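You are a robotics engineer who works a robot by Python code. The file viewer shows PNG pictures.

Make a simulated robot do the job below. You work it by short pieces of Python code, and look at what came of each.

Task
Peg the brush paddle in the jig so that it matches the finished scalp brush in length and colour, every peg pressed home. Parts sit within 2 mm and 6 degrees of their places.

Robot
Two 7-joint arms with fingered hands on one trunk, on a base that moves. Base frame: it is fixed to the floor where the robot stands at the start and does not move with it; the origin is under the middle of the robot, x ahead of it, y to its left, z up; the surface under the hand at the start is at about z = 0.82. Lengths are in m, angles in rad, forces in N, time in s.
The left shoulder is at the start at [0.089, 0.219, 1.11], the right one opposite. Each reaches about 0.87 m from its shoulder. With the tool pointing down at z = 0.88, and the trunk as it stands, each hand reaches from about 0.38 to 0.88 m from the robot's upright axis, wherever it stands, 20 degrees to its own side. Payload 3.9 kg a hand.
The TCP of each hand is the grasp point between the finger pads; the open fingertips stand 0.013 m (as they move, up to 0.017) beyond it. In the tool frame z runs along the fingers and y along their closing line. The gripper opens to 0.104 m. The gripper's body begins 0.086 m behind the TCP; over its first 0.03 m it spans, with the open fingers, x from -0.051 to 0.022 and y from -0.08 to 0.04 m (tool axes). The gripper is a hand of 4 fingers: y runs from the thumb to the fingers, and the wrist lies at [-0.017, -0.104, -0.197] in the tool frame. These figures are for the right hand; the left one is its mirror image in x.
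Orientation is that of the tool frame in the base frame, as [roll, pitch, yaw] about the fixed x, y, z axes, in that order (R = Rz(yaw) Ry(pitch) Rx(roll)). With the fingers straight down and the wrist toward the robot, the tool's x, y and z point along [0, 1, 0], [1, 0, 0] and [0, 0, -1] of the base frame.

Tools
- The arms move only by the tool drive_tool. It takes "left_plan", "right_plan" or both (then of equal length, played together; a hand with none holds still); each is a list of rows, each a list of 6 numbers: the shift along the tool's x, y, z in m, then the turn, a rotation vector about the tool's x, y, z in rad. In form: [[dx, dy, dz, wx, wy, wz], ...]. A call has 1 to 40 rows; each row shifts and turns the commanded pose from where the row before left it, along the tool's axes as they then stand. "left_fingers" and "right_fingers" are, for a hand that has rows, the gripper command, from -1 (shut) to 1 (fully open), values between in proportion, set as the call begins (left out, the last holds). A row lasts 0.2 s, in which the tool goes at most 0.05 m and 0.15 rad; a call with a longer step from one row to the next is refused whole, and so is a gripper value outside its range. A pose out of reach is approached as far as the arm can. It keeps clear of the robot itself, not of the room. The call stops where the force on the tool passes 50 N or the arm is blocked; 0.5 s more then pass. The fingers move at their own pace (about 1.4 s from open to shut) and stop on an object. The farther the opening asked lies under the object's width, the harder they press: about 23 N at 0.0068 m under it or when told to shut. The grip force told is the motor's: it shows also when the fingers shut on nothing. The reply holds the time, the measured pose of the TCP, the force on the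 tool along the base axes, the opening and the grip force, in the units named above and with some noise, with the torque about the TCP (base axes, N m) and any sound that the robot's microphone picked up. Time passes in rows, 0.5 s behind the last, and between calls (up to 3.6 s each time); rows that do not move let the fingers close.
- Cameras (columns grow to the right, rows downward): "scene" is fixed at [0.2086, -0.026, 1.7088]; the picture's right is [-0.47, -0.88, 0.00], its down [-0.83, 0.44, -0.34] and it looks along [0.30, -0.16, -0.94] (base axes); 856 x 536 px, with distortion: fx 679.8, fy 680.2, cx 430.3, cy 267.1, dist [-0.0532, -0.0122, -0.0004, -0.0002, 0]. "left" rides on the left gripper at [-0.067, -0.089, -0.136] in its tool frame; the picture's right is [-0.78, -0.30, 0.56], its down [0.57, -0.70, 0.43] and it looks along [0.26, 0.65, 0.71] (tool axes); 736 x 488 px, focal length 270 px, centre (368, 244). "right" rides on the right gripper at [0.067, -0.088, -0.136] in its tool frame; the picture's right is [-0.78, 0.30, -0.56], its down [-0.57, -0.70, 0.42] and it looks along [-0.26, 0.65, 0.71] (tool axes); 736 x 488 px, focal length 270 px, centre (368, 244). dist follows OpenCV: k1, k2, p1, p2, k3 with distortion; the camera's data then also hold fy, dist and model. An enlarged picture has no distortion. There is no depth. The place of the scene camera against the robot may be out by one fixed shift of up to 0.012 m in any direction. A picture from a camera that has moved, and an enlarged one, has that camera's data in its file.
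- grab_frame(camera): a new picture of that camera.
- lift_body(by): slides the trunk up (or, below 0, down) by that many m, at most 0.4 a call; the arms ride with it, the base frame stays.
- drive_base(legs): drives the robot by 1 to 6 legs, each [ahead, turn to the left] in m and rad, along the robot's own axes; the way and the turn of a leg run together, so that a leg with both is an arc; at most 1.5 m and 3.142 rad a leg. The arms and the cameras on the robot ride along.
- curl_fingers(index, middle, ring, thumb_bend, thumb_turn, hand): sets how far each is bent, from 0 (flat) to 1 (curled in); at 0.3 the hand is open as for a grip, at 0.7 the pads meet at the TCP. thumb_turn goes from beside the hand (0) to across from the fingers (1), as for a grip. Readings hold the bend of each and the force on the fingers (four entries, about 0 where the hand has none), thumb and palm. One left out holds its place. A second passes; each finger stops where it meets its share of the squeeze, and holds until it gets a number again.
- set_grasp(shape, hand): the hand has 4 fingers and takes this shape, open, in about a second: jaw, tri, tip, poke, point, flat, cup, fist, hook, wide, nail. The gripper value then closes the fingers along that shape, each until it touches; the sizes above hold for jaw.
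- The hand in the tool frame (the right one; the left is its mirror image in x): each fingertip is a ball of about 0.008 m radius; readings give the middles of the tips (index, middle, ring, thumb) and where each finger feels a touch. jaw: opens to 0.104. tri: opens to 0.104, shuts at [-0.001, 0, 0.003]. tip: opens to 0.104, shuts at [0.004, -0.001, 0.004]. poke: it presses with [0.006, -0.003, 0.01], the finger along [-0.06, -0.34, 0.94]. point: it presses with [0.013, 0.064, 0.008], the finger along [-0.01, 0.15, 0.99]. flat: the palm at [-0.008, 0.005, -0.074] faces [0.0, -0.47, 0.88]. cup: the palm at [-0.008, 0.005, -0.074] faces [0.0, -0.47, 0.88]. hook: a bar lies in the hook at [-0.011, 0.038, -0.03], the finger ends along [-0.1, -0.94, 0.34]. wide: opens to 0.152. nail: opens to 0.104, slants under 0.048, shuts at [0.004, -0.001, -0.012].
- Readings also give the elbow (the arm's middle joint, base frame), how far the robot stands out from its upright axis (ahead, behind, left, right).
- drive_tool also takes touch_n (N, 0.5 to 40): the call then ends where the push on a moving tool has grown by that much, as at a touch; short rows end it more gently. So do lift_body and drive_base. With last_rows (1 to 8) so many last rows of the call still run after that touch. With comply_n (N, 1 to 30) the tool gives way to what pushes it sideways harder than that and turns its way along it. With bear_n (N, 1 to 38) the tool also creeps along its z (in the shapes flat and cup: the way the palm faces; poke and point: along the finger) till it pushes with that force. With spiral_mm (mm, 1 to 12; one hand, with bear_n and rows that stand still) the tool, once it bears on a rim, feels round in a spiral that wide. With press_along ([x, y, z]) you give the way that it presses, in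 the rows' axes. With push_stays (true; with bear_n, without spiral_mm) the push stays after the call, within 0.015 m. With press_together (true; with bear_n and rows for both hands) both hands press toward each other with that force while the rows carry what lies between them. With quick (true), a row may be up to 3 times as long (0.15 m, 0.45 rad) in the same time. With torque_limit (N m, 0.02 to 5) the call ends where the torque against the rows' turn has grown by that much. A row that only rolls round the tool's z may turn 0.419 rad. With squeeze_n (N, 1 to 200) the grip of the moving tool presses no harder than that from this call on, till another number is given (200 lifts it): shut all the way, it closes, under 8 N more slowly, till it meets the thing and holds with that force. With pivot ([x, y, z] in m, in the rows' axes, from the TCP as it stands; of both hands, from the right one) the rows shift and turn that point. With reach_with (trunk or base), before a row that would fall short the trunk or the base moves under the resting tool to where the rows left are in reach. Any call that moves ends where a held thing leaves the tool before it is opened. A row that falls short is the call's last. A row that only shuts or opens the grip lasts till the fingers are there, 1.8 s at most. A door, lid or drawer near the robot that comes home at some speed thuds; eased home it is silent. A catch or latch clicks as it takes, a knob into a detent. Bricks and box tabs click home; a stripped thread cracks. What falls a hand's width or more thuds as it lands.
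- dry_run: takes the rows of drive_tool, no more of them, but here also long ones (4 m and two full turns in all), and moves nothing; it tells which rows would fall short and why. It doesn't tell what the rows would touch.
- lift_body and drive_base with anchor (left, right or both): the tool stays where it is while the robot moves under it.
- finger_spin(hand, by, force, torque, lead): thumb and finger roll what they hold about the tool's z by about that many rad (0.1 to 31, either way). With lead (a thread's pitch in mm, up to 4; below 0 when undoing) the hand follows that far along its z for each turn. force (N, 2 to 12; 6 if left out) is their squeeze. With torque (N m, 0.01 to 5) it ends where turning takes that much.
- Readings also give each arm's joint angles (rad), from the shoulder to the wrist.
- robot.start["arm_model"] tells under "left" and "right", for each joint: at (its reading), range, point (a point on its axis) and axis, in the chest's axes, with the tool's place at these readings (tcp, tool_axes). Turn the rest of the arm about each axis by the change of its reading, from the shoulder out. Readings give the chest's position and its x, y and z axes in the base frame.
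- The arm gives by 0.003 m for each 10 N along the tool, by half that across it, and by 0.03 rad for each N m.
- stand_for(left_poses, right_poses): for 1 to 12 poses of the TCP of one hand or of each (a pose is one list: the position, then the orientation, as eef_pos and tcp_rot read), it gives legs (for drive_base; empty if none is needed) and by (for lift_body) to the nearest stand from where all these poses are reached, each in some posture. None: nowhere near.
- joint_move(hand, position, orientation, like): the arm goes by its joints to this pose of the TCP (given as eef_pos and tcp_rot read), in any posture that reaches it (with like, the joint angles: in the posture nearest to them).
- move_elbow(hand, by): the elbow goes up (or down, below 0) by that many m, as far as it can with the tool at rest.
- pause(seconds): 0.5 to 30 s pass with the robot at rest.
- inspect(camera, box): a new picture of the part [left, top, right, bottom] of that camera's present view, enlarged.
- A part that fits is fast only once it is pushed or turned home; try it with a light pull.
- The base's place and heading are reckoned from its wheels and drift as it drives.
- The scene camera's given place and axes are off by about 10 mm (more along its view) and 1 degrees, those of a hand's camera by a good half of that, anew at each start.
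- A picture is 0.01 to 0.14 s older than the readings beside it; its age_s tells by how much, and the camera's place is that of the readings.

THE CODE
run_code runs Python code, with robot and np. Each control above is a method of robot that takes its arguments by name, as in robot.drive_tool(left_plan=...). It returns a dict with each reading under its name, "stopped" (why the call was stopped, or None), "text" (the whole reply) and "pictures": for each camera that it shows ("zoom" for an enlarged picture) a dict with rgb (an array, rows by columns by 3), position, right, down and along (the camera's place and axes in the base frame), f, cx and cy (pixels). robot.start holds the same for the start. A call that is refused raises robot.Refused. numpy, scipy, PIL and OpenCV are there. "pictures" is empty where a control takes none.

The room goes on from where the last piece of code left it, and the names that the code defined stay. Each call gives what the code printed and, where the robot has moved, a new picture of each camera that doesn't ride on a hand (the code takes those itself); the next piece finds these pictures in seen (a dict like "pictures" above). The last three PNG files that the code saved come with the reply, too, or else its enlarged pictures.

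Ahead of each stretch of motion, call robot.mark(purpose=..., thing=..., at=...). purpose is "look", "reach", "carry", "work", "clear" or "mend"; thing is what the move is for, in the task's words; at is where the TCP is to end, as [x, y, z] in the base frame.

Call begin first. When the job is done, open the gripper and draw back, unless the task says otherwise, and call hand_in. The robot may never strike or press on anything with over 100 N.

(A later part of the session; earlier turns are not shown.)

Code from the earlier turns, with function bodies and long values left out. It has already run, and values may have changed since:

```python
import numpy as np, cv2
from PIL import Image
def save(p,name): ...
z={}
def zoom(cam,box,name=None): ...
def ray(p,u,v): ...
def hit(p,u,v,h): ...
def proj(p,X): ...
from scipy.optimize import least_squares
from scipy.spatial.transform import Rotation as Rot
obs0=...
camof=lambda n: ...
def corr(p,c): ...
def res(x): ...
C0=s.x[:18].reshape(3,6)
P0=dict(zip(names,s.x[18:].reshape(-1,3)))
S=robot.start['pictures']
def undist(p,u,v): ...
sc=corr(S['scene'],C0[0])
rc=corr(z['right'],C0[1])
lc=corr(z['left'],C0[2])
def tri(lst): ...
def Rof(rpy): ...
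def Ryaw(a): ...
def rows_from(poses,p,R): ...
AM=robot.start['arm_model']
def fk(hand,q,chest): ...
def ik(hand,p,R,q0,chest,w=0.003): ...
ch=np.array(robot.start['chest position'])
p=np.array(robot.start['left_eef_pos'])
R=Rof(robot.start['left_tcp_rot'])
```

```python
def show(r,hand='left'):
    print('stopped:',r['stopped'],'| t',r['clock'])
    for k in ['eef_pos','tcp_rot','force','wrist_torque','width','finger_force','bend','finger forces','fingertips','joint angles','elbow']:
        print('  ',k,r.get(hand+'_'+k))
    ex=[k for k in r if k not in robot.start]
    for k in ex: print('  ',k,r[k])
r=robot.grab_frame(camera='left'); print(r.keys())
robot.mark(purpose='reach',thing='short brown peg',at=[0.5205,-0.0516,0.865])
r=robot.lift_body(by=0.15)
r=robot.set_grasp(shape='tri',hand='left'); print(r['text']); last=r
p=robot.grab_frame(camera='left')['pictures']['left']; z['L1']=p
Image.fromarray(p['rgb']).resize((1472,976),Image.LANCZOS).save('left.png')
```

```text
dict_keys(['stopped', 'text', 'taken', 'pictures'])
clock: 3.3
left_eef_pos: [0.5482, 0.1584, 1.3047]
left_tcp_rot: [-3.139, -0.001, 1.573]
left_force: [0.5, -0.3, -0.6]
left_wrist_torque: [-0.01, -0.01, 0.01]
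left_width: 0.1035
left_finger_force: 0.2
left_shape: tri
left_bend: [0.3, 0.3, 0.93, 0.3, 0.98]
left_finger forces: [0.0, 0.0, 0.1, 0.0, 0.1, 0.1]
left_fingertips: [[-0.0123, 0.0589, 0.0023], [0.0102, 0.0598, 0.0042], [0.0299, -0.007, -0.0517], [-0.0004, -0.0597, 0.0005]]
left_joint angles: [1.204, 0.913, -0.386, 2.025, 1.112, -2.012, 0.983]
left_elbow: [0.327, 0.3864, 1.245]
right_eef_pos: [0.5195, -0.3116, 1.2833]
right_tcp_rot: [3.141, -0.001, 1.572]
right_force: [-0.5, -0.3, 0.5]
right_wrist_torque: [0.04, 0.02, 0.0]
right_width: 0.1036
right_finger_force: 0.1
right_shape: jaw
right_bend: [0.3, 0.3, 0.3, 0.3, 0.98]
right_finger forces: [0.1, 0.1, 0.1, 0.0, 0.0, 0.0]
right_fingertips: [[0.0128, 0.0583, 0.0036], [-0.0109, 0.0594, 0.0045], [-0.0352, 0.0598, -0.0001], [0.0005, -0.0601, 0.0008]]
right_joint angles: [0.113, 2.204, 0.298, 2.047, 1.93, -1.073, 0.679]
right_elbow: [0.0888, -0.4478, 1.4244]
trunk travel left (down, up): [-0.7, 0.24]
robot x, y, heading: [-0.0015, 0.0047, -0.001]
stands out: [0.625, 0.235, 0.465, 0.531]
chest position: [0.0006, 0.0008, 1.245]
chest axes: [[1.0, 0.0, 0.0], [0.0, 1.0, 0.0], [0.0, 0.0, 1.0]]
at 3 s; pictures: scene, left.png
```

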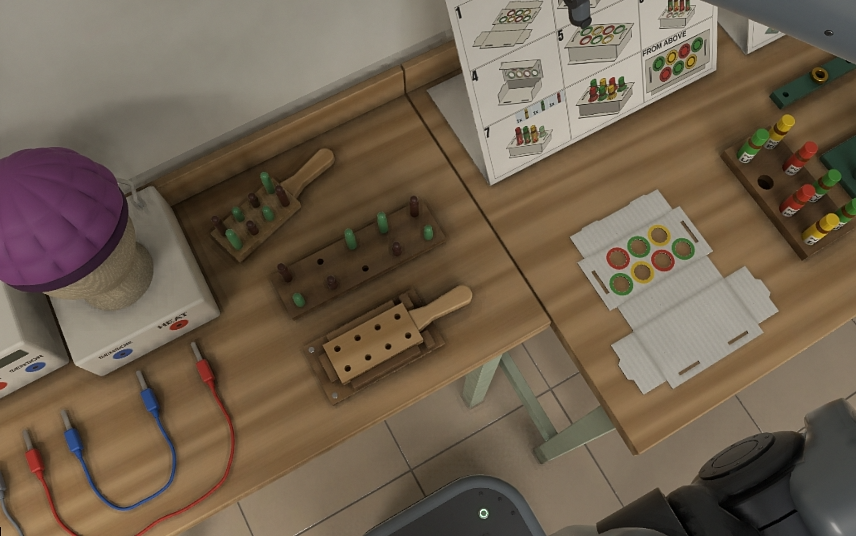

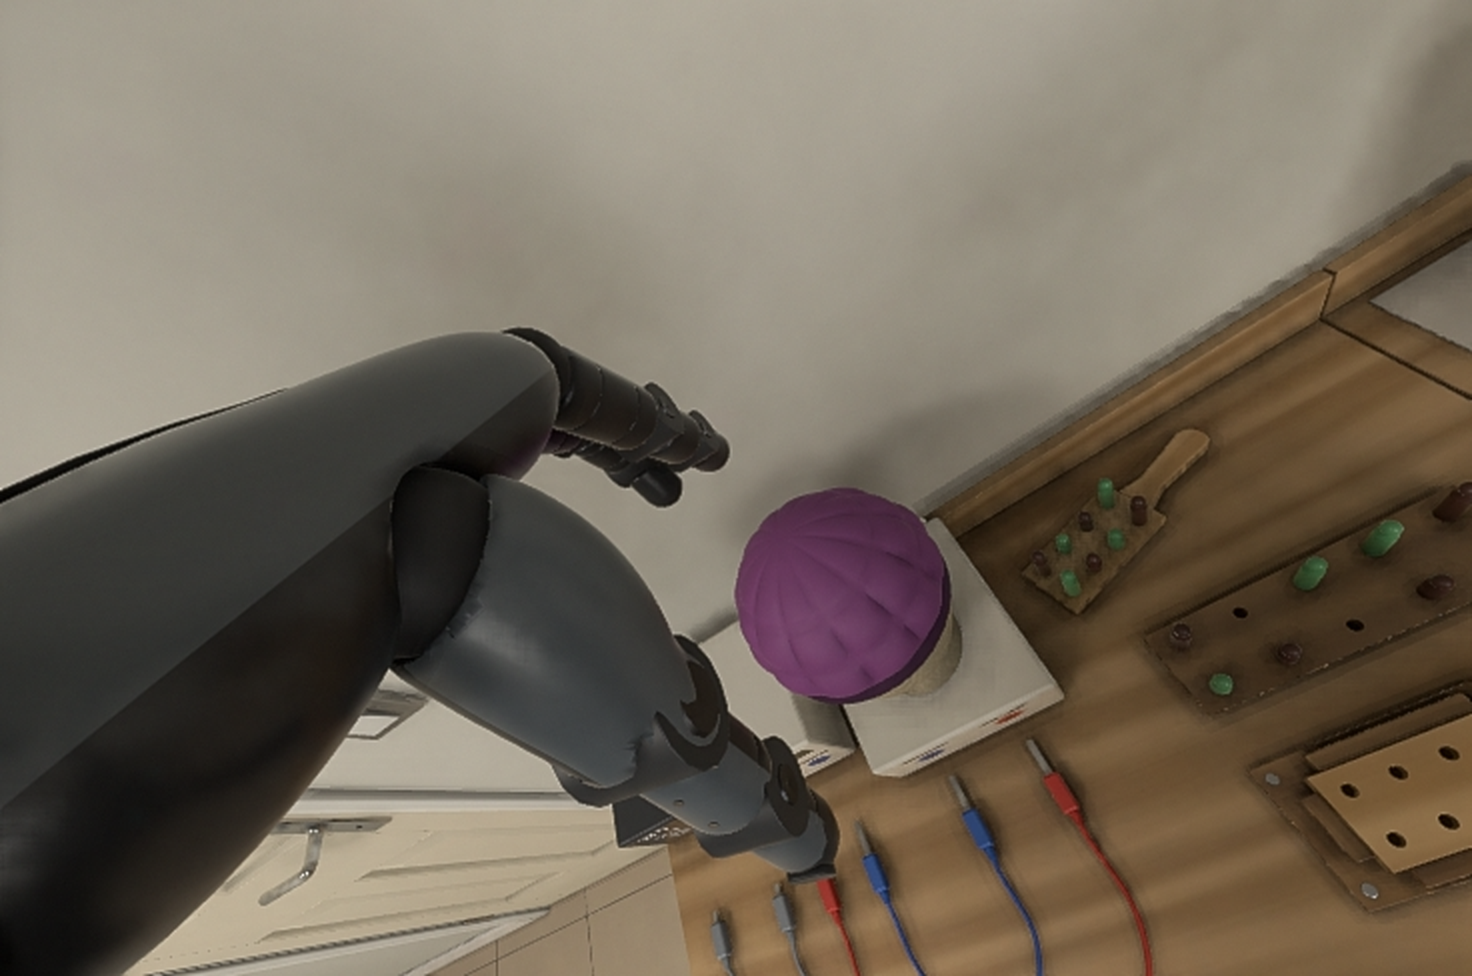

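```python
from scipy.interpolate import CubicSpline, PchipInterpolator
from scipy.spatial.transform import Slerp
cmd={'p':np.array([0.5478,0.1587,1.305]),'R':Rof([-3.140,-0.001,1.572])}
LOG=[]
def meas(r): return np.array(r['left_eef_pos']),Rof(r['left_tcp_rot'])
def drive(poses,hold=0,**kw):
    global last
    rows=rows_from(poses,cmd['p'],cmd['R'])+[[0.]*6]*hold
    r=robot.drive_tool(left_plan=rows,**kw); last=r; LOG.append(r)
    if r['stopped'] or 'bear_n' in kw or 'comply_n' in kw:
        cmd['p'],cmd['R']=meas(r)
    elif poses: cmd['p'],cmd['R']=poses[-1]
    p,R=meas(r)
    print('stopped:',r['stopped'],'t',r['clock'],'pos',p,'err mm',(p-cmd['p'])*1e3,'rot err',Rot.from_matrix(R@cmd['R'].T).as_rotvec(),'\n  F',r['left_force'],'w',r['left_width'],'grip',r['left_finger_force'],'ff',r['left_finger forces'],'\n  tips',r['left_fingertips'])
    return r
def line(p1,R1=None,step=0.04,p0=None,R0=None,ease=True):
    p0=cmd['p'] if p0 is None else p0; R0=cmd['R'] if R0 is None else R0; R1=R0 if R1 is None else R1
    p1=np.array(p1,float); rv=Rot.from_matrix(R1@R0.T).as_rotvec()
    k=1.5 if ease else 1
    n=int(np.ceil(max(k*np.linalg.norm(p1-p0)/step,k*np.linalg.norm(rv)/0.14,1)-1e-6))
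    s=np.arange(1,n+1)/n
    if ease: s=3*s**2-2*s**3
    return [(p0+a*(p1-p0),Rot.from_rotvec(a*rv).as_matrix()@R0) for a in s]
def fv(w): return float(np.clip(w/0.104*2-1,-1,1))
def look(name,cam='left',scale=2):
    p=robot.grab_frame(camera=cam)['pictures'][cam]; z[name]=p
    im=Image.fromarray(p['rgb']); im.resize((im.width*scale,im.height*scale),Image.LANCZOS).save(name+'.png'); return p
def zoom_at(cam,full,X,half,name=None):
    u,v=proj(full,X); H,W=full['rgb'].shape[:2]; hw=half*W/H
    u=np.clip(u,hw,W-hw); v=np.clip(v,half,H-half)
    return zoom(cam,[round(u-hw),round(v-half),round(u+hw),round(v+half)],name)
# hole pictures from the present place, for the calibration
z['a_jig']=zoom('left',[620,340,736,460]); z['a_rack']=zoom('left',[560,230,736,365]); ra=last
robot.mark(purpose='reach',thing='short brown peg',at=[0.5205,-0.0516,0.865])
r=drive(line([0.50,-0.045,1.03],Ryaw(0),step=0.048),left_fingers=fv(0.026))
print(r['left_joint angles'],r['left_elbow'],r['left_bend'])
look('L2');look('R2','right')
```

```text
stopped: None t 6.0 pos [ 0.5008 -0.0446  1.0295] err mm [ 0.8  0.4 -0.5] rot err [0.001  0.0026 0.0022] 
  F [-0.5, -0.4, -0.7] w 0.0243 grip 0.1 ff [0.0, 0.0, 0.1, 0.0, 0.0, 0.0] 
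  tips [[-0.009, 0.02, 0.0033], [0.0112, 0.0207, 0.0041], [0.0301, -0.0063, -0.054], [0.0003, -0.0211, 0.0031]]
[1.131, 0.625, -1.223, 2.117, 0.623, -1.684, 1.599] [0.35, 0.3168, 1.1742] [0.61, 0.6, 0.95, 0.61, 1.0]
at 6 s; pictures: scene, L2.png, R2.png
```

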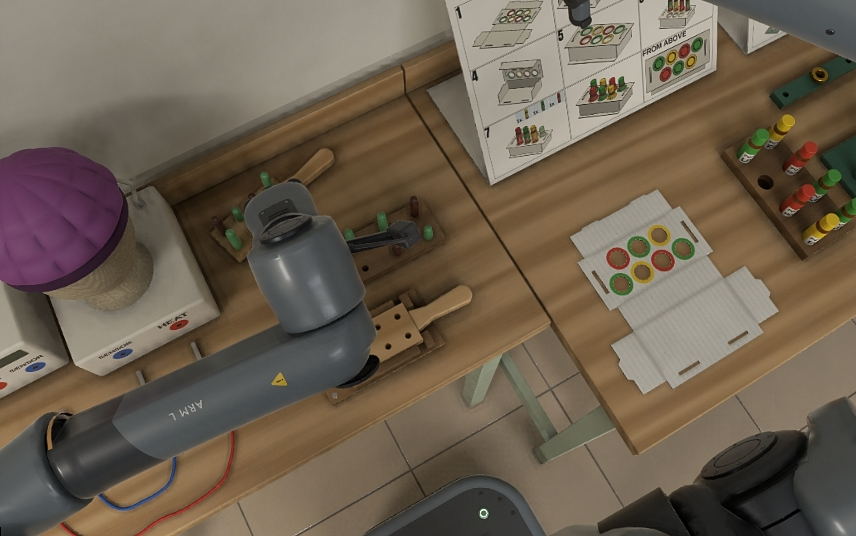

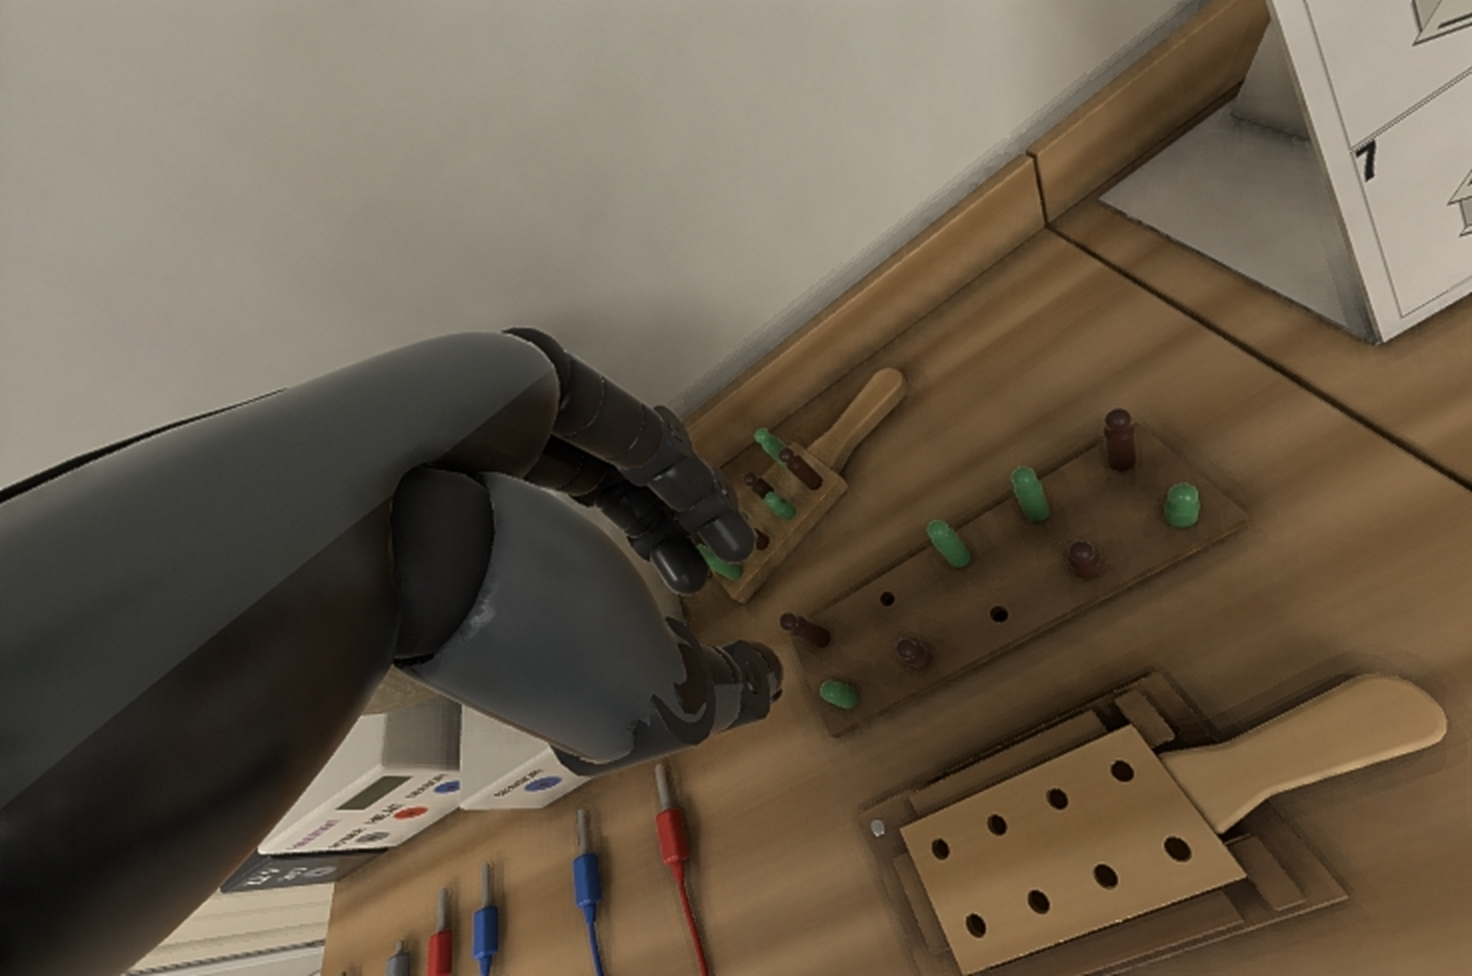

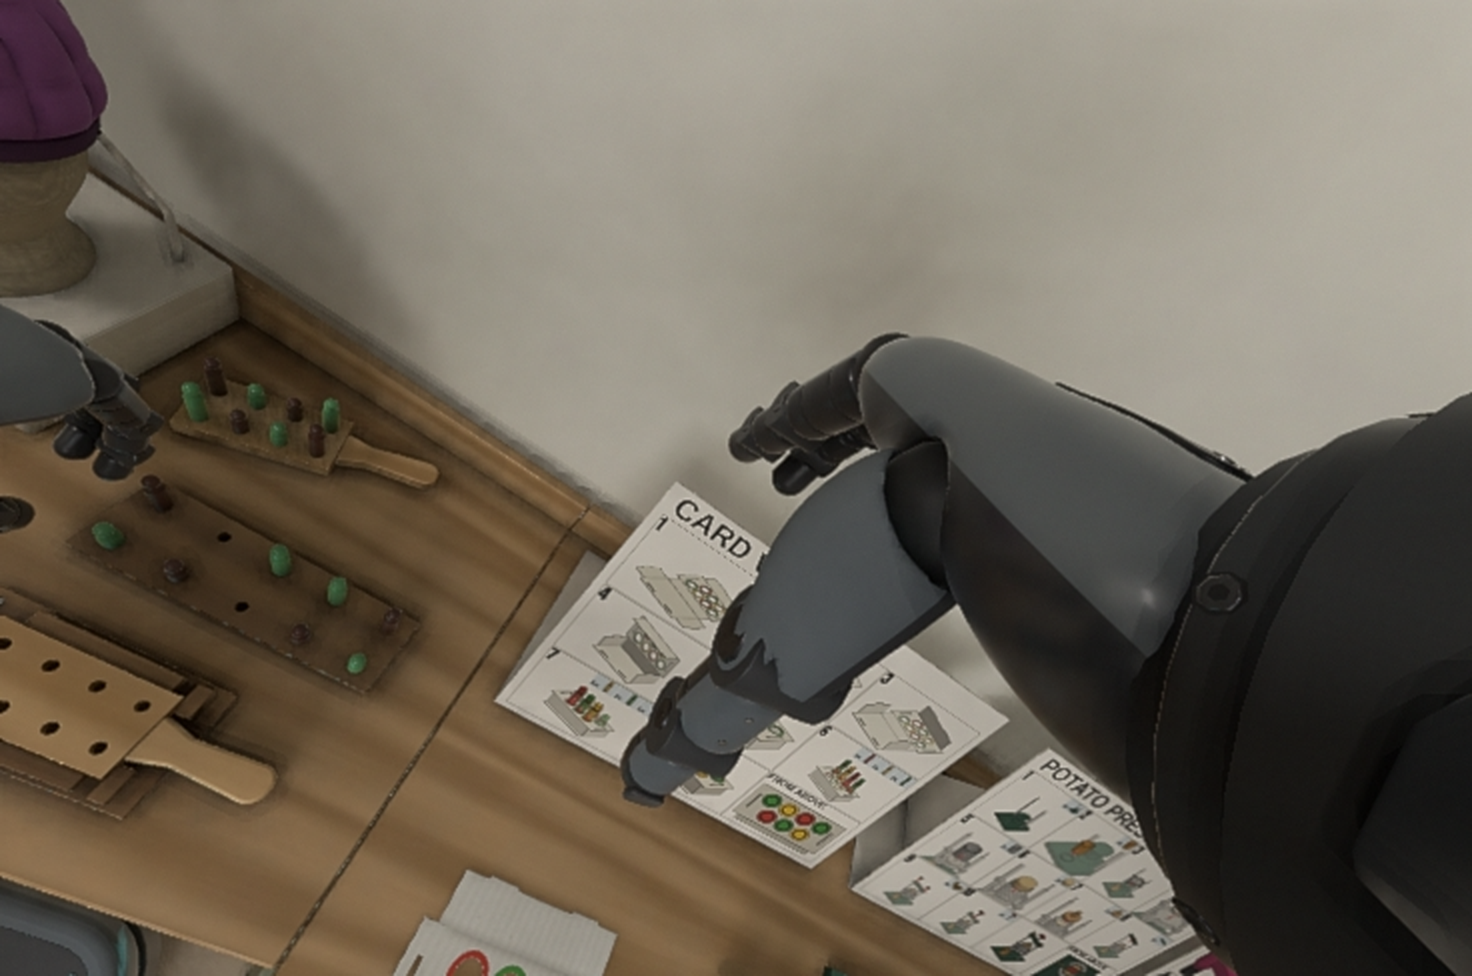

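```python
rb=last
zoom('left',[440,350,640,488],'b_jig'); zoom('left',[380,195,640,375],'b_rack'); zoom('left',[240,160,420,400],'b_fing')
z['b_rackL']=zoom('left',[380,250,550,365]); z['b_rackR']=zoom('left',[460,195,630,315])
```

```text
at 6 s; pictures: b_jig.png, b_rack.png, b_fing.png
```

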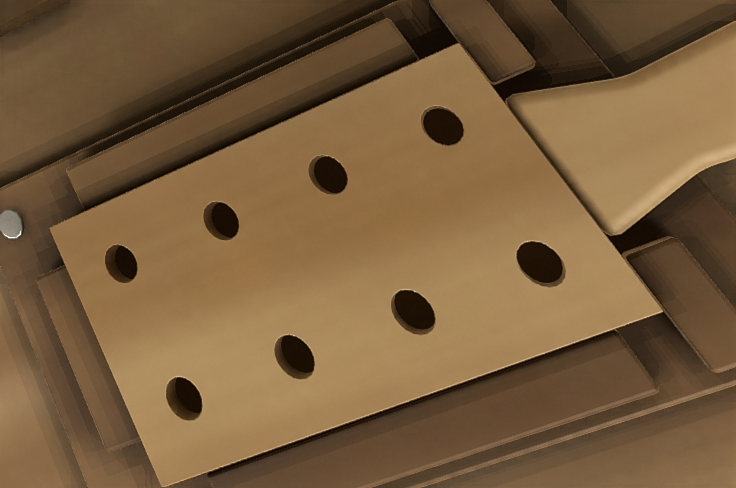

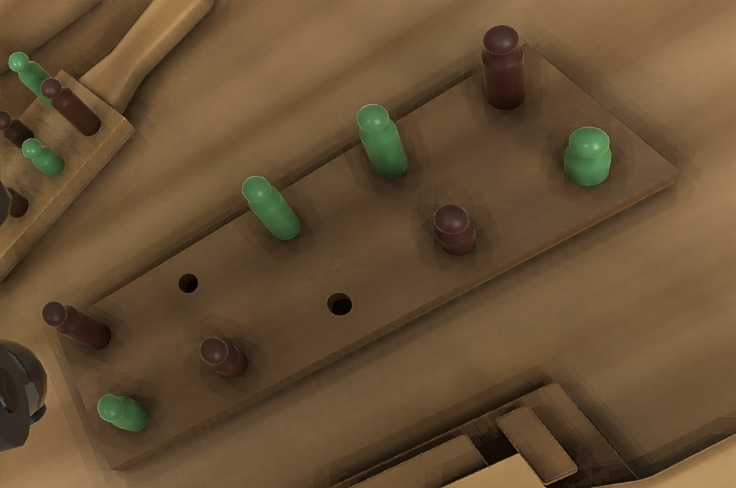

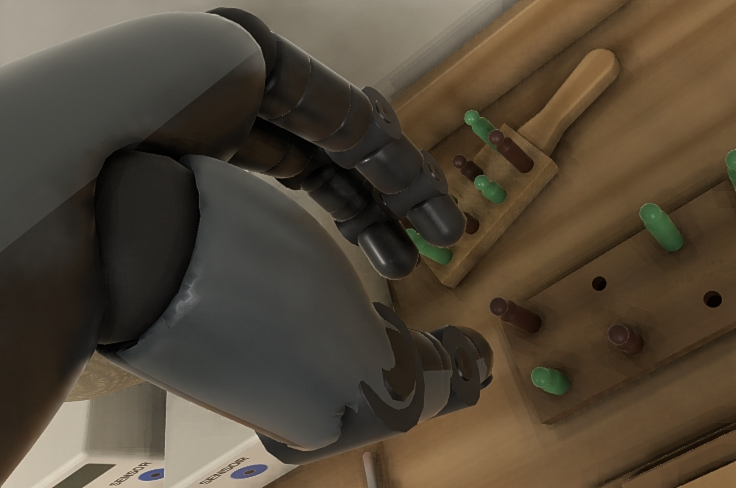

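```python
zoom('right',[0,150,140,280],'b_rfing'); zoom('right',[0,290,150,410],'b_rjig'); zoom('right',[25,230,215,355],'b_rrack')
```

```text
at 6 s; pictures: b_rfing.png, b_rjig.png, b_rrack.png
```

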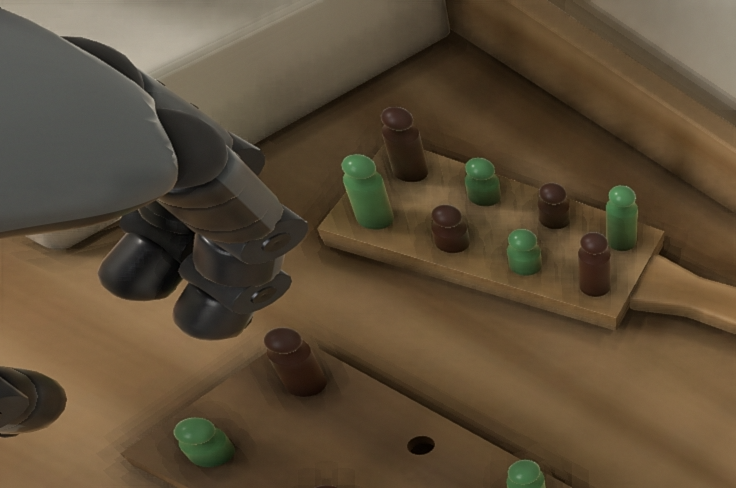

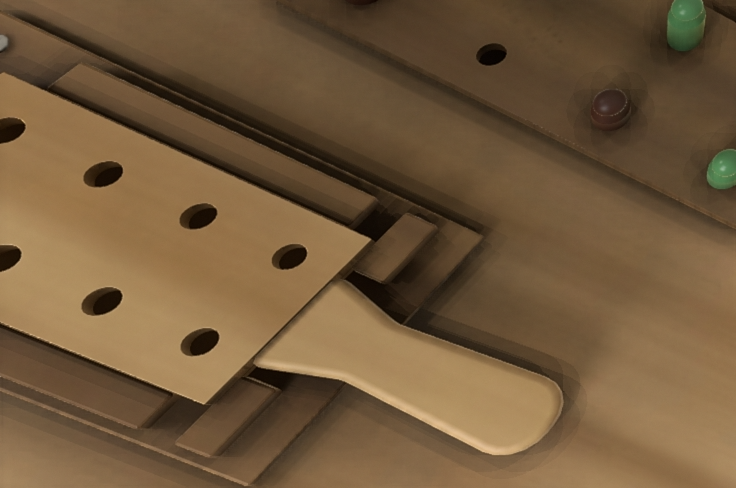

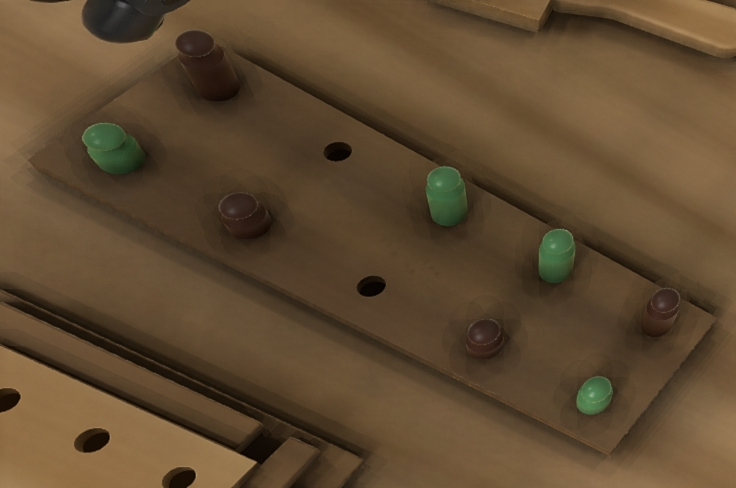

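```python
from scipy.ndimage import map_coordinates, gaussian_filter
def gray(p): return p['rgb'].astype(float).mean(2)
def samp(g,uv): return map_coordinates(g,[uv[...,1]-0.5,uv[...,0]-0.5],order=1,mode='nearest')
def rim(p,X,r0=0.0042,n=72,iters=2,g=None):
    """fit hole rim in the plane z=X[2]; returns pixel of centre, radius, rms"""
    g=gray(p) if g is None else g; X=np.array(X,float); H,W=g.shape
    th=np.arange(n)*2*np.pi/n; D=np.c_[np.cos(th),np.sin(th),0*th]
    # coarse: darkest blob near the guess
    gs=np.linspace(-.006,.006,41); best=None
    XX=X+np.stack(np.meshgrid(gs,gs,[0.],indexing='ij'),-1).reshape(-1,3)
    sc=samp(g,proj(p,XX[:,None]+D[::3]*r0*1.2)).mean(1)-samp(g,proj(p,XX[:,None]+D[::3]*r0*0.8)).mean(1)
    X=XX[sc.argmax()]
    rr=np.linspace(r0*1.45,r0*0.55,91)
    for it in range(iters):
        uv=proj(p,X+D[:,None]*rr[None,:,None])
        ok=(uv[...,0].min(1)>1)&(uv[...,0].max(1)<W-1)&(uv[...,1].min(1)>1)&(uv[...,1].max(1)<H-1)
        I=samp(g,uv); pts=[]
        for i in np.where(ok)[0]:
            out=np.median(I[i,:20]); j=np.argmax(I[i]<out*0.82)
            if j<5: continue
            inn=I[i,min(j+8,90)]; t=(out+inn)/2; j=np.argmax(I[i]<t)
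            if j<1: continue
            a=(I[i,j-1]-t)/(I[i,j-1]-I[i,j]); pts.append(X+D[i]*(rr[j-1]+a*(rr[j]-rr[j-1])))
        if len(pts)<n*0.45: return None
        pts=np.array(pts)
        s=least_squares(lambda c:(np.hypot(pts[:,0]-c[0],pts[:,1]-c[1])-c[2])*1e3,[X[0],X[1],r0],loss='cauchy',f_scale=0.08)
        X=np.array([s.x[0],s.x[1],X[2]])
    return proj(p,X),s.x[2],np.median(abs(s.fun)),len(pts),X
HN=['HF0','HF1','HF2','HF3','HN0','HN1','HN2','HN3']
views={'jig':(0,'s'),'rack':(0,'s'),'ref':(0,'s'),'r_ref':(1,'r0'),'r_rack':(1,'r0'),'r_jig':(1,'r0'),'l_ref':(2,'l0'),'l_rack':(2,'l0'),'l_jig':(2,'l0'),'a_jig':(2,'l1'),'a_rack':(2,'l1'),'b_jig':(2,'l2'),'b_rack':(2,'l2'),'b_rackL':(2,'l2'),'b_rjig':(1,'r1'),'b_rrack':(1,'r1')}
OB={n:{k:(np.array(v)+0.5,1.0) for k,v in o.items()} for n,o in obs0.items()}
man={'b_rack':dict(RF0=(55,314),RF2=(256,190),RF3=(373,120),RF4=(501,40),RN0=(110,407),RN1=(214,351),RN3=(451,219),RN4=(590,142)),
 'b_rrack':dict(RF0=(195,44),RF2=(445,179),RF3=(558,241),RF4=(665,300),RN0=(104,136),RN1=(240,206),RN3=(484,332),RN4=(596,389))}
for n,o in man.items(): OB[n]={k:(np.array(v)+0.5,1.0) for k,v in o.items()}
for n,(c,_) in views.items():
    q=corr(z[n],C0[c]); H,W=q['rgb'].shape[:2]
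    for k in HN+['RF1','RN2']:
        u,v=proj(q,P0[k])
        if 12<u<W-12 and 12<v<H-12:
            o=rim(q,P0[k])
            if o is None: continue
            print(n,k,o[0].round(1),'r %.2f res %.3f n %d'%(o[1]*1e3,o[2],o[3]),((o[4]-P0[k])*1e3).round(1))
            if o[2]<0.12: OB.setdefault(n,{})[k]=(o[0],0.25)
```

```text
jig HF0 [227.  281.9] r 4.19 res 0.020 n 72 [-0.  0.  0.]
jig HF1 [304.4 240.3] r 4.20 res 0.026 n 72 [-0.2 -0.1  0. ]
jig HF2 [381.1 199.1] r 4.20 res 0.023 n 72 [-0.1  0.   0. ]
jig HF3 [456.8 158.3] r 4.19 res 0.025 n 72 [-0.3 -0.2  0. ]
jig HN0 [266.5 357. ] r 4.19 res 0.025 n 72 [-0.4  0.   0. ]
jig HN1 [344.5 314.5] r 4.20 res 0.034 n 72 [-0.3 -0.   0. ]
jig HN2 [421.6 272.6] r 4.20 res 0.030 n 72 [-0.3 -0.1  0. ]
jig HN3 [497.9 231. ] r 4.18 res 0.022 n 72 [-0.  0.  0.]
rack HF3 [577.7 486.1] r 4.19 res 0.028 n 72 [-0.4 -0.1  0. ]
rack RF1 [293.2 283.3] r 4.52 res 0.027 n 72 [-0.  -0.1  0. ]
rack RN2 [459.7 308.9] r 4.52 res 0.031 n 72 [-0.2 -0.1  0. ]
ref RF1 [622.6 485.3] r 4.51 res 0.024 n 72 [-0.1 -0.1  0. ]
ref RN2 [794.3 511.7] r 4.52 res 0.029 n 72 [-0.3 -0.1  0. ]
r_rack HF2 [ 12.3 431.6] r 4.18 res 0.021 n 45 [-0.2  0.5  0. ]
r_rack HF3 [104.7 472.8] r 4.20 res 0.016 n 57 [-0.4  0.3  0. ]
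r_rack RF1 [278.6 167.1] r 4.50 res 0.027 n 72 [0.1 0.  0. ]
r_rack RN2 [309.8 294.1] r 4.49 res 0.036 n 72 [-0.  -0.1  0. ]
r_jig HF2 [ 14.1 163.8] r 4.18 res 0.027 n 45 [-0.2  0.5  0. ]
r_jig HF3 [118.7 210.5] r 4.18 res 0.022 n 72 [-0.4  0.3  0. ]
l_ref RF1 [644. 424.] r 4.49 res 0.030 n 72 [-0.1 -0.1  0. ]
l_rack RF1 [415.5 257. ] r 4.49 res 0.031 n 72 [-0.1 -0.2  0. ]
l_rack RN2 [666.4 271.4] r 4.49 res 0.018 n 72 [-0.1  0.   0. ]
l_jig HF0 [667.9 175.6] r 4.19 res 0.027 n 72 [-0.4 -0.5  0. ]
a_jig HF0 [487.9 225.3] r 4.21 res 0.020 n 72 [-1.5  0.1  0. ]
a_jig HF1 [586.4 188.3] r 4.20 res 0.030 n 72 [-1.6 -0.1  0. ]
a_jig HF2 [689.6 149.5] r 4.22 res 0.020 n 72 [-1.4 -0.2  0. ]
a_jig HN0 [582.5 325. ] r 4.20 res 0.017 n 72 [-2.   0.2  0. ]
a_jig HN1 [688.8 288.4] r 4.21 res 0.022 n 72 [-1.8 -0.1  0. ]
a_rack RF1 [317.3 276.1] r 4.52 res 0.031 n 72 [-0.2  0.2  0. ]
a_rack RN2 [524.9 298.6] r 4.52 res 0.024 n 72 [-0.5 -0.1  0. ]
b_jig HF0 [121.  263.8] r 4.17 res 0.028 n 72 [-2.4 -5.8  0. ]
b_jig HF1 [221.  220.9] r 4.17 res 0.020 n 72 [-2.6 -5.7  0. ]
b_jig HF2 [327.8 174.9] r 4.16 res 0.029 n 72 [-2.4 -5.6  0. ]
b_jig HF3 [442.1 125.6] r 4.15 res 0.032 n 72 [-2.5 -5.7  0. ]
b_jig HN0 [183.9 398.8] r 4.16 res 0.020 n 72 [-2.7 -5.8  0. ]
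b_jig HN1 [294.4 357. ] r 4.16 res 0.021 n 72 [-2.5 -5.8  0. ]
b_jig HN2 [413.  312.3] r 4.17 res 0.027 n 72 [-2.5 -5.7  0. ]
b_jig HN3 [540.7 264.2] r 4.15 res 0.025 n 72 [-2.2 -5.5  0. ]
b_rack RF1 [188.2 283.2] r 4.48 res 0.037 n 72 [-2.6 -5.9  0. ]
b_rack RN2 [339.5 304.1] r 4.47 res 0.034 n 72 [-2.7 -5.7  0. ]
b_rackL RF1 [277.6 210. ] r 4.48 res 0.023 n 72 [-2.6 -5.9  0. ]
b_rackL RN2 [514.2 242.5] r 4.48 res 0.020 n 72 [-2.6 -5.7  0. ]
b_rjig HF1 [103.4 174.4] r 4.22 res 0.025 n 72 [1.7 2.4 0. ]
b_rjig HF2 [198.4 216.4] r 4.22 res 0.029 n 72 [1.8 2.3 0. ]
b_rjig HF3 [289.5 256.9] r 4.21 res 0.025 n 72 [1.6 1.9 0. ]
b_rjig HN2 [102.  301.4] r 4.22 res 0.024 n 72 [1.4 2.1 0. ]
b_rjig HN3 [199.9 342.2] r 4.21 res 0.021 n 72 [1.7 2.  0. ]
b_rjig RN2 [491.6  54.4] r 4.54 res 0.037 n 72 [2.7 1.5 0. ]
b_rrack HF2 [ 92.1 440.5] r 4.23 res 0.031 n 72 [1.8 2.3 0. ]
b_rrack RF1 [337.7 151.6] r 4.52 res 0.025 n 72 [3.1 1.9 0. ]
b_rrack RN2 [371.4 286.2] r 4.53 res 0.031 n 72 [2.7 1.5 0. ]
at 6 s; pictures: none, as the robot has not moved
```

```python
def camR(p): 
    M=np.c_[p['right'],p['down'],p['along']]; return Rot.from_matrix(M).as_matrix()
TP={'l0':meas(robot.start),'l1':meas(ra),'l2':meas(rb)}
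rm=lambda r:(np.array(r['right_eef_pos']),Rof(r['right_tcp_rot']))
TP['r0']=rm(robot.start);TP['r1']=rm(rb)
for n,k in [('l_ref','l0'),('a_jig','l1'),('b_jig','l2'),('r_ref','r0'),('b_rjig','r1')]:
    p,R=TP[k]; print(n,R.T@(z[n]['position']-p),Rot.from_matrix(R.T@camR(z[n])).as_rotvec())
def mount(lst):
    return (np.mean([TP[k][1].T@(z[n]['position']-TP[k][0]) for n,k in lst],0),
            Rot.from_matrix([TP[k][1].T@camR(z[n]) for n,k in lst]).mean().as_matrix())
MT={2:mount([('l_ref','l0'),('a_jig','l1'),('b_jig','l2')]),1:mount([('r_ref','r0'),('b_rjig','r1')])}
def setcam(p,pos,M):
    q=dict(p);q['position']=pos;q['right'],q['down'],q['along']=M.T;return q
def handcam(p,tp,c,e=np.zeros(6),hand=2):
    P=tp[0]+e[:3];R=Rot.from_rotvec(e[3:]).as_matrix()@tp[1]
    return setcam(p,P+R@(MT[hand][0]+c[:3]),R@Rot.from_rotvec(c[3:]).as_matrix()@MT[hand][1])
def paddle(a):
    c,s=np.cos(a[3]),np.sin(a[3]);o={}
    for i,rw in enumerate('FN'):
        for j in range(4):
            x,y=(0.5-i)*a[4],(1.5-j)*a[4]
            o['H%s%d'%(rw,j)]=np.array([a[0]+c*x-s*y,a[1]+s*x+c*y,a[2]])
    return o
PW=dict(P0)
def bundle(verbose=True):
    global CC,PAD,PW,EV
    vk=sorted(TP); free=sorted({k for o in OB.values() for k in o if k not in HN})
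    nv=len(vk)
    def un(x):
        C=x[:18].reshape(3,6);E=dict(zip(vk,x[18:18+6*nv].reshape(-1,6)));a=x[18+6*nv:23+6*nv]
        X=dict(zip(free,x[23+6*nv:].reshape(-1,3)));X.update(paddle(a));return C,E,a,X
    def res(x):
        C,E,a,X=un(x);r=[]
        for n,o in OB.items():
            c,k=views[n]
            q=corr(z[n],C[0]) if c==0 else handcam(z[n],TP[k],C[c],E[k],c)
            ks=list(o); r.append(((proj(q,np.array([X[kk] for kk in ks]))-np.array([o[kk][0] for kk in ks]))/np.array([o[kk][1] for kk in ks])[:,None]).ravel())
        r+=[C[0]/[.01,.01,.012,.012,.012,.012],C[1]/([.004]*3+[.007]*3),C[2]/([.004]*3+[.007]*3)]
        r+=[E[k]/([.0005]*3+[.0015]*3) for k in vk]
        r.append(np.array([(X[a_][2]-X[b][2])/0.0002 for a_,b in [('RF1','RN2'),('rFL','RF1'),('rFR','RF1'),('rNR','RF1'),('pFL','HF0'),('pFR','HF0'),('cFL','cNL'),('cNR','cNL'),('cFR','cNL')]]))
        return np.concatenate(r)
    x0=np.r_[np.zeros(18+6*nv),[.4235,-.061,.853,0,.0292],np.ravel([PW[k] for k in free])]
    s=least_squares(res,x0,x_scale=0.01,loss='soft_l1',f_scale=2)
    CC,EV,PAD,PW=un(s.x)
    cov=np.linalg.inv(s.jac.T@s.jac)
    print('rms',np.sqrt(np.mean(s.fun**2)),'\n',CC,'\nsd left',np.sqrt(np.diag(cov))[12:18],'\npad',PAD.round(5).tolist(),np.sqrt(np.diag(cov))[18+6*nv:23+6*nv])
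    if verbose:
        for k in vk: print(k,EV[k])
        for k in free: print(k,PW[k])
bundle()
```

```text
l_ref [-0.0671 -0.086  -0.1373] [-0.6271 -0.823  -2.4383]
a_jig [-0.066  -0.0886 -0.1378] [-0.6269 -0.8222 -2.4389]
b_jig [-0.0671 -0.088  -0.139 ] [-0.627  -0.8241 -2.4383]
r_ref [ 0.069  -0.0886 -0.1354] [-0.6293  0.8201  2.4413]
b_rjig [ 0.0679 -0.0886 -0.1353] [-0.6293  0.8216  2.4429]
rms 0.6163922247135426 
 [[-0.017   0.0004  0.0071  0.0041 -0.0048 -0.0206]
 [-0.0024 -0.0044 -0.008   0.0086  0.0001 -0.0063]
 [ 0.0023  0.0088  0.0109  0.0068  0.0003 -0.0147]] 
sd left [0.003  0.004  0.0049 0.0025 0.0018 0.0038] 
pad [0.42118, -0.0615, 0.84181, 0.00085, 0.02996] [0.0042 0.003  0.0051 0.0038 0.0001]
l0 [ 0.0004  0.     -0.0002  0.0002 -0.0008  0.0002]
l1 [-0.0002  0.     -0.0001  0.0002  0.0008 -0.0001]
l2 [-0.0002  0.      0.0002 -0.0004  0.0003  0.0004]
r0 [ 0.0001  0.0002  0.0001  0.0006 -0.      0.0002]
r1 [-0.0002 -0.0003  0.     -0.0005  0.0004  0.0002]
F0 [0.6662 0.0478 0.8806]
F1 [0.6754 0.019  0.8612]
F2 [ 0.6845 -0.0094  0.8609]
F3 [ 0.6934 -0.0381  0.8815]
N0 [0.6379 0.0385 0.8809]
N1 [0.647  0.0101 0.8609]
N2 [ 0.6558 -0.0185  0.8615]
N3 [ 0.665 -0.047  0.881]
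RF0 [ 0.5609 -0.0015  0.877 ]
RF1 [ 0.5611 -0.0514  0.8331]
RF2 [ 0.5609 -0.1015  0.8776]
RF3 [ 0.5612 -0.1512  0.8768]
RF4 [ 0.5609 -0.2012  0.8777]
RN0 [ 0.5211 -0.0016  0.8577]
RN1 [ 0.5211 -0.0516  0.8569]
RN2 [ 0.5212 -0.1014  0.833 ]
RN3 [ 0.5213 -0.1515  0.8566]
RN4 [ 0.5211 -0.2014  0.8578]
cFL [0.6752 0.0659 0.8355]
cFR [ 0.7117 -0.0478  0.8355]
cNL [0.6193 0.0476 0.8355]
cNR [ 0.6565 -0.0652  0.8355]
pFL [ 0.4505 -0.0004  0.8417]
pFR [ 0.4499 -0.1224  0.8417]
rFL [0.5757 0.0185 0.8331]
rFR [ 0.575  -0.2221  0.8331]
rNR [ 0.5051 -0.221   0.833 ]
s1 [0.4562 0.0145 0.8275]
at 6 s; pictures: none, as the robot has not moved
```

```python
zoom('left',[315,235,405,305],'b_tips'); zoom('right',[0,185,120,270],'b_rtips')
def sph(q,X,r,n=60):
    d=X-q['position'];L=np.linalg.norm(d);d=d/L
    a=np.cross(d,[0.3,0.5,0.8]);a/=np.linalg.norm(a);b=np.cross(d,a);t=np.linspace(0,2*np.pi,n)
    return proj(q,X-d*r*r/L+r*np.sqrt(1-(r/L)**2)*(np.outer(np.cos(t),a)+np.outer(np.sin(t),b)))
def overlay(p,curves,name,scale=2,gam=0.6):
    im=cv2.resize((255*(p['rgb']/255.)**gam).astype(np.uint8),None,fx=scale,fy=scale,interpolation=cv2.INTER_CUBIC)
    for c,col in curves: cv2.polylines(im,[np.round((c*scale-0.5)*16).astype(np.int32)],False,col,1,cv2.LINE_AA,4)
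    Image.fromarray(im).save(name+'.png')
P,R=TP['l2'];tips=P+EV['l2'][:3]+np.array(rb['left_fingertips'])@R.T
for n,k,h in [('b_tips','l2',2),('b_rtips','r1',1)]:
    q=handcam(z[n],TP[k],CC[h],EV[k],h); q0=handcam(z[n],TP[k],np.zeros(6),EV[k],h)
    overlay(z[n],[(sph(q,t,.008),(255,0,0)) for t in tips]+[(sph(q0,t,.008),(0,255,255)) for t in tips],'o_'+n)
```

```text
at 6 s; pictures: b_rtips.png, o_b_tips.png, o_b_rtips.png
```

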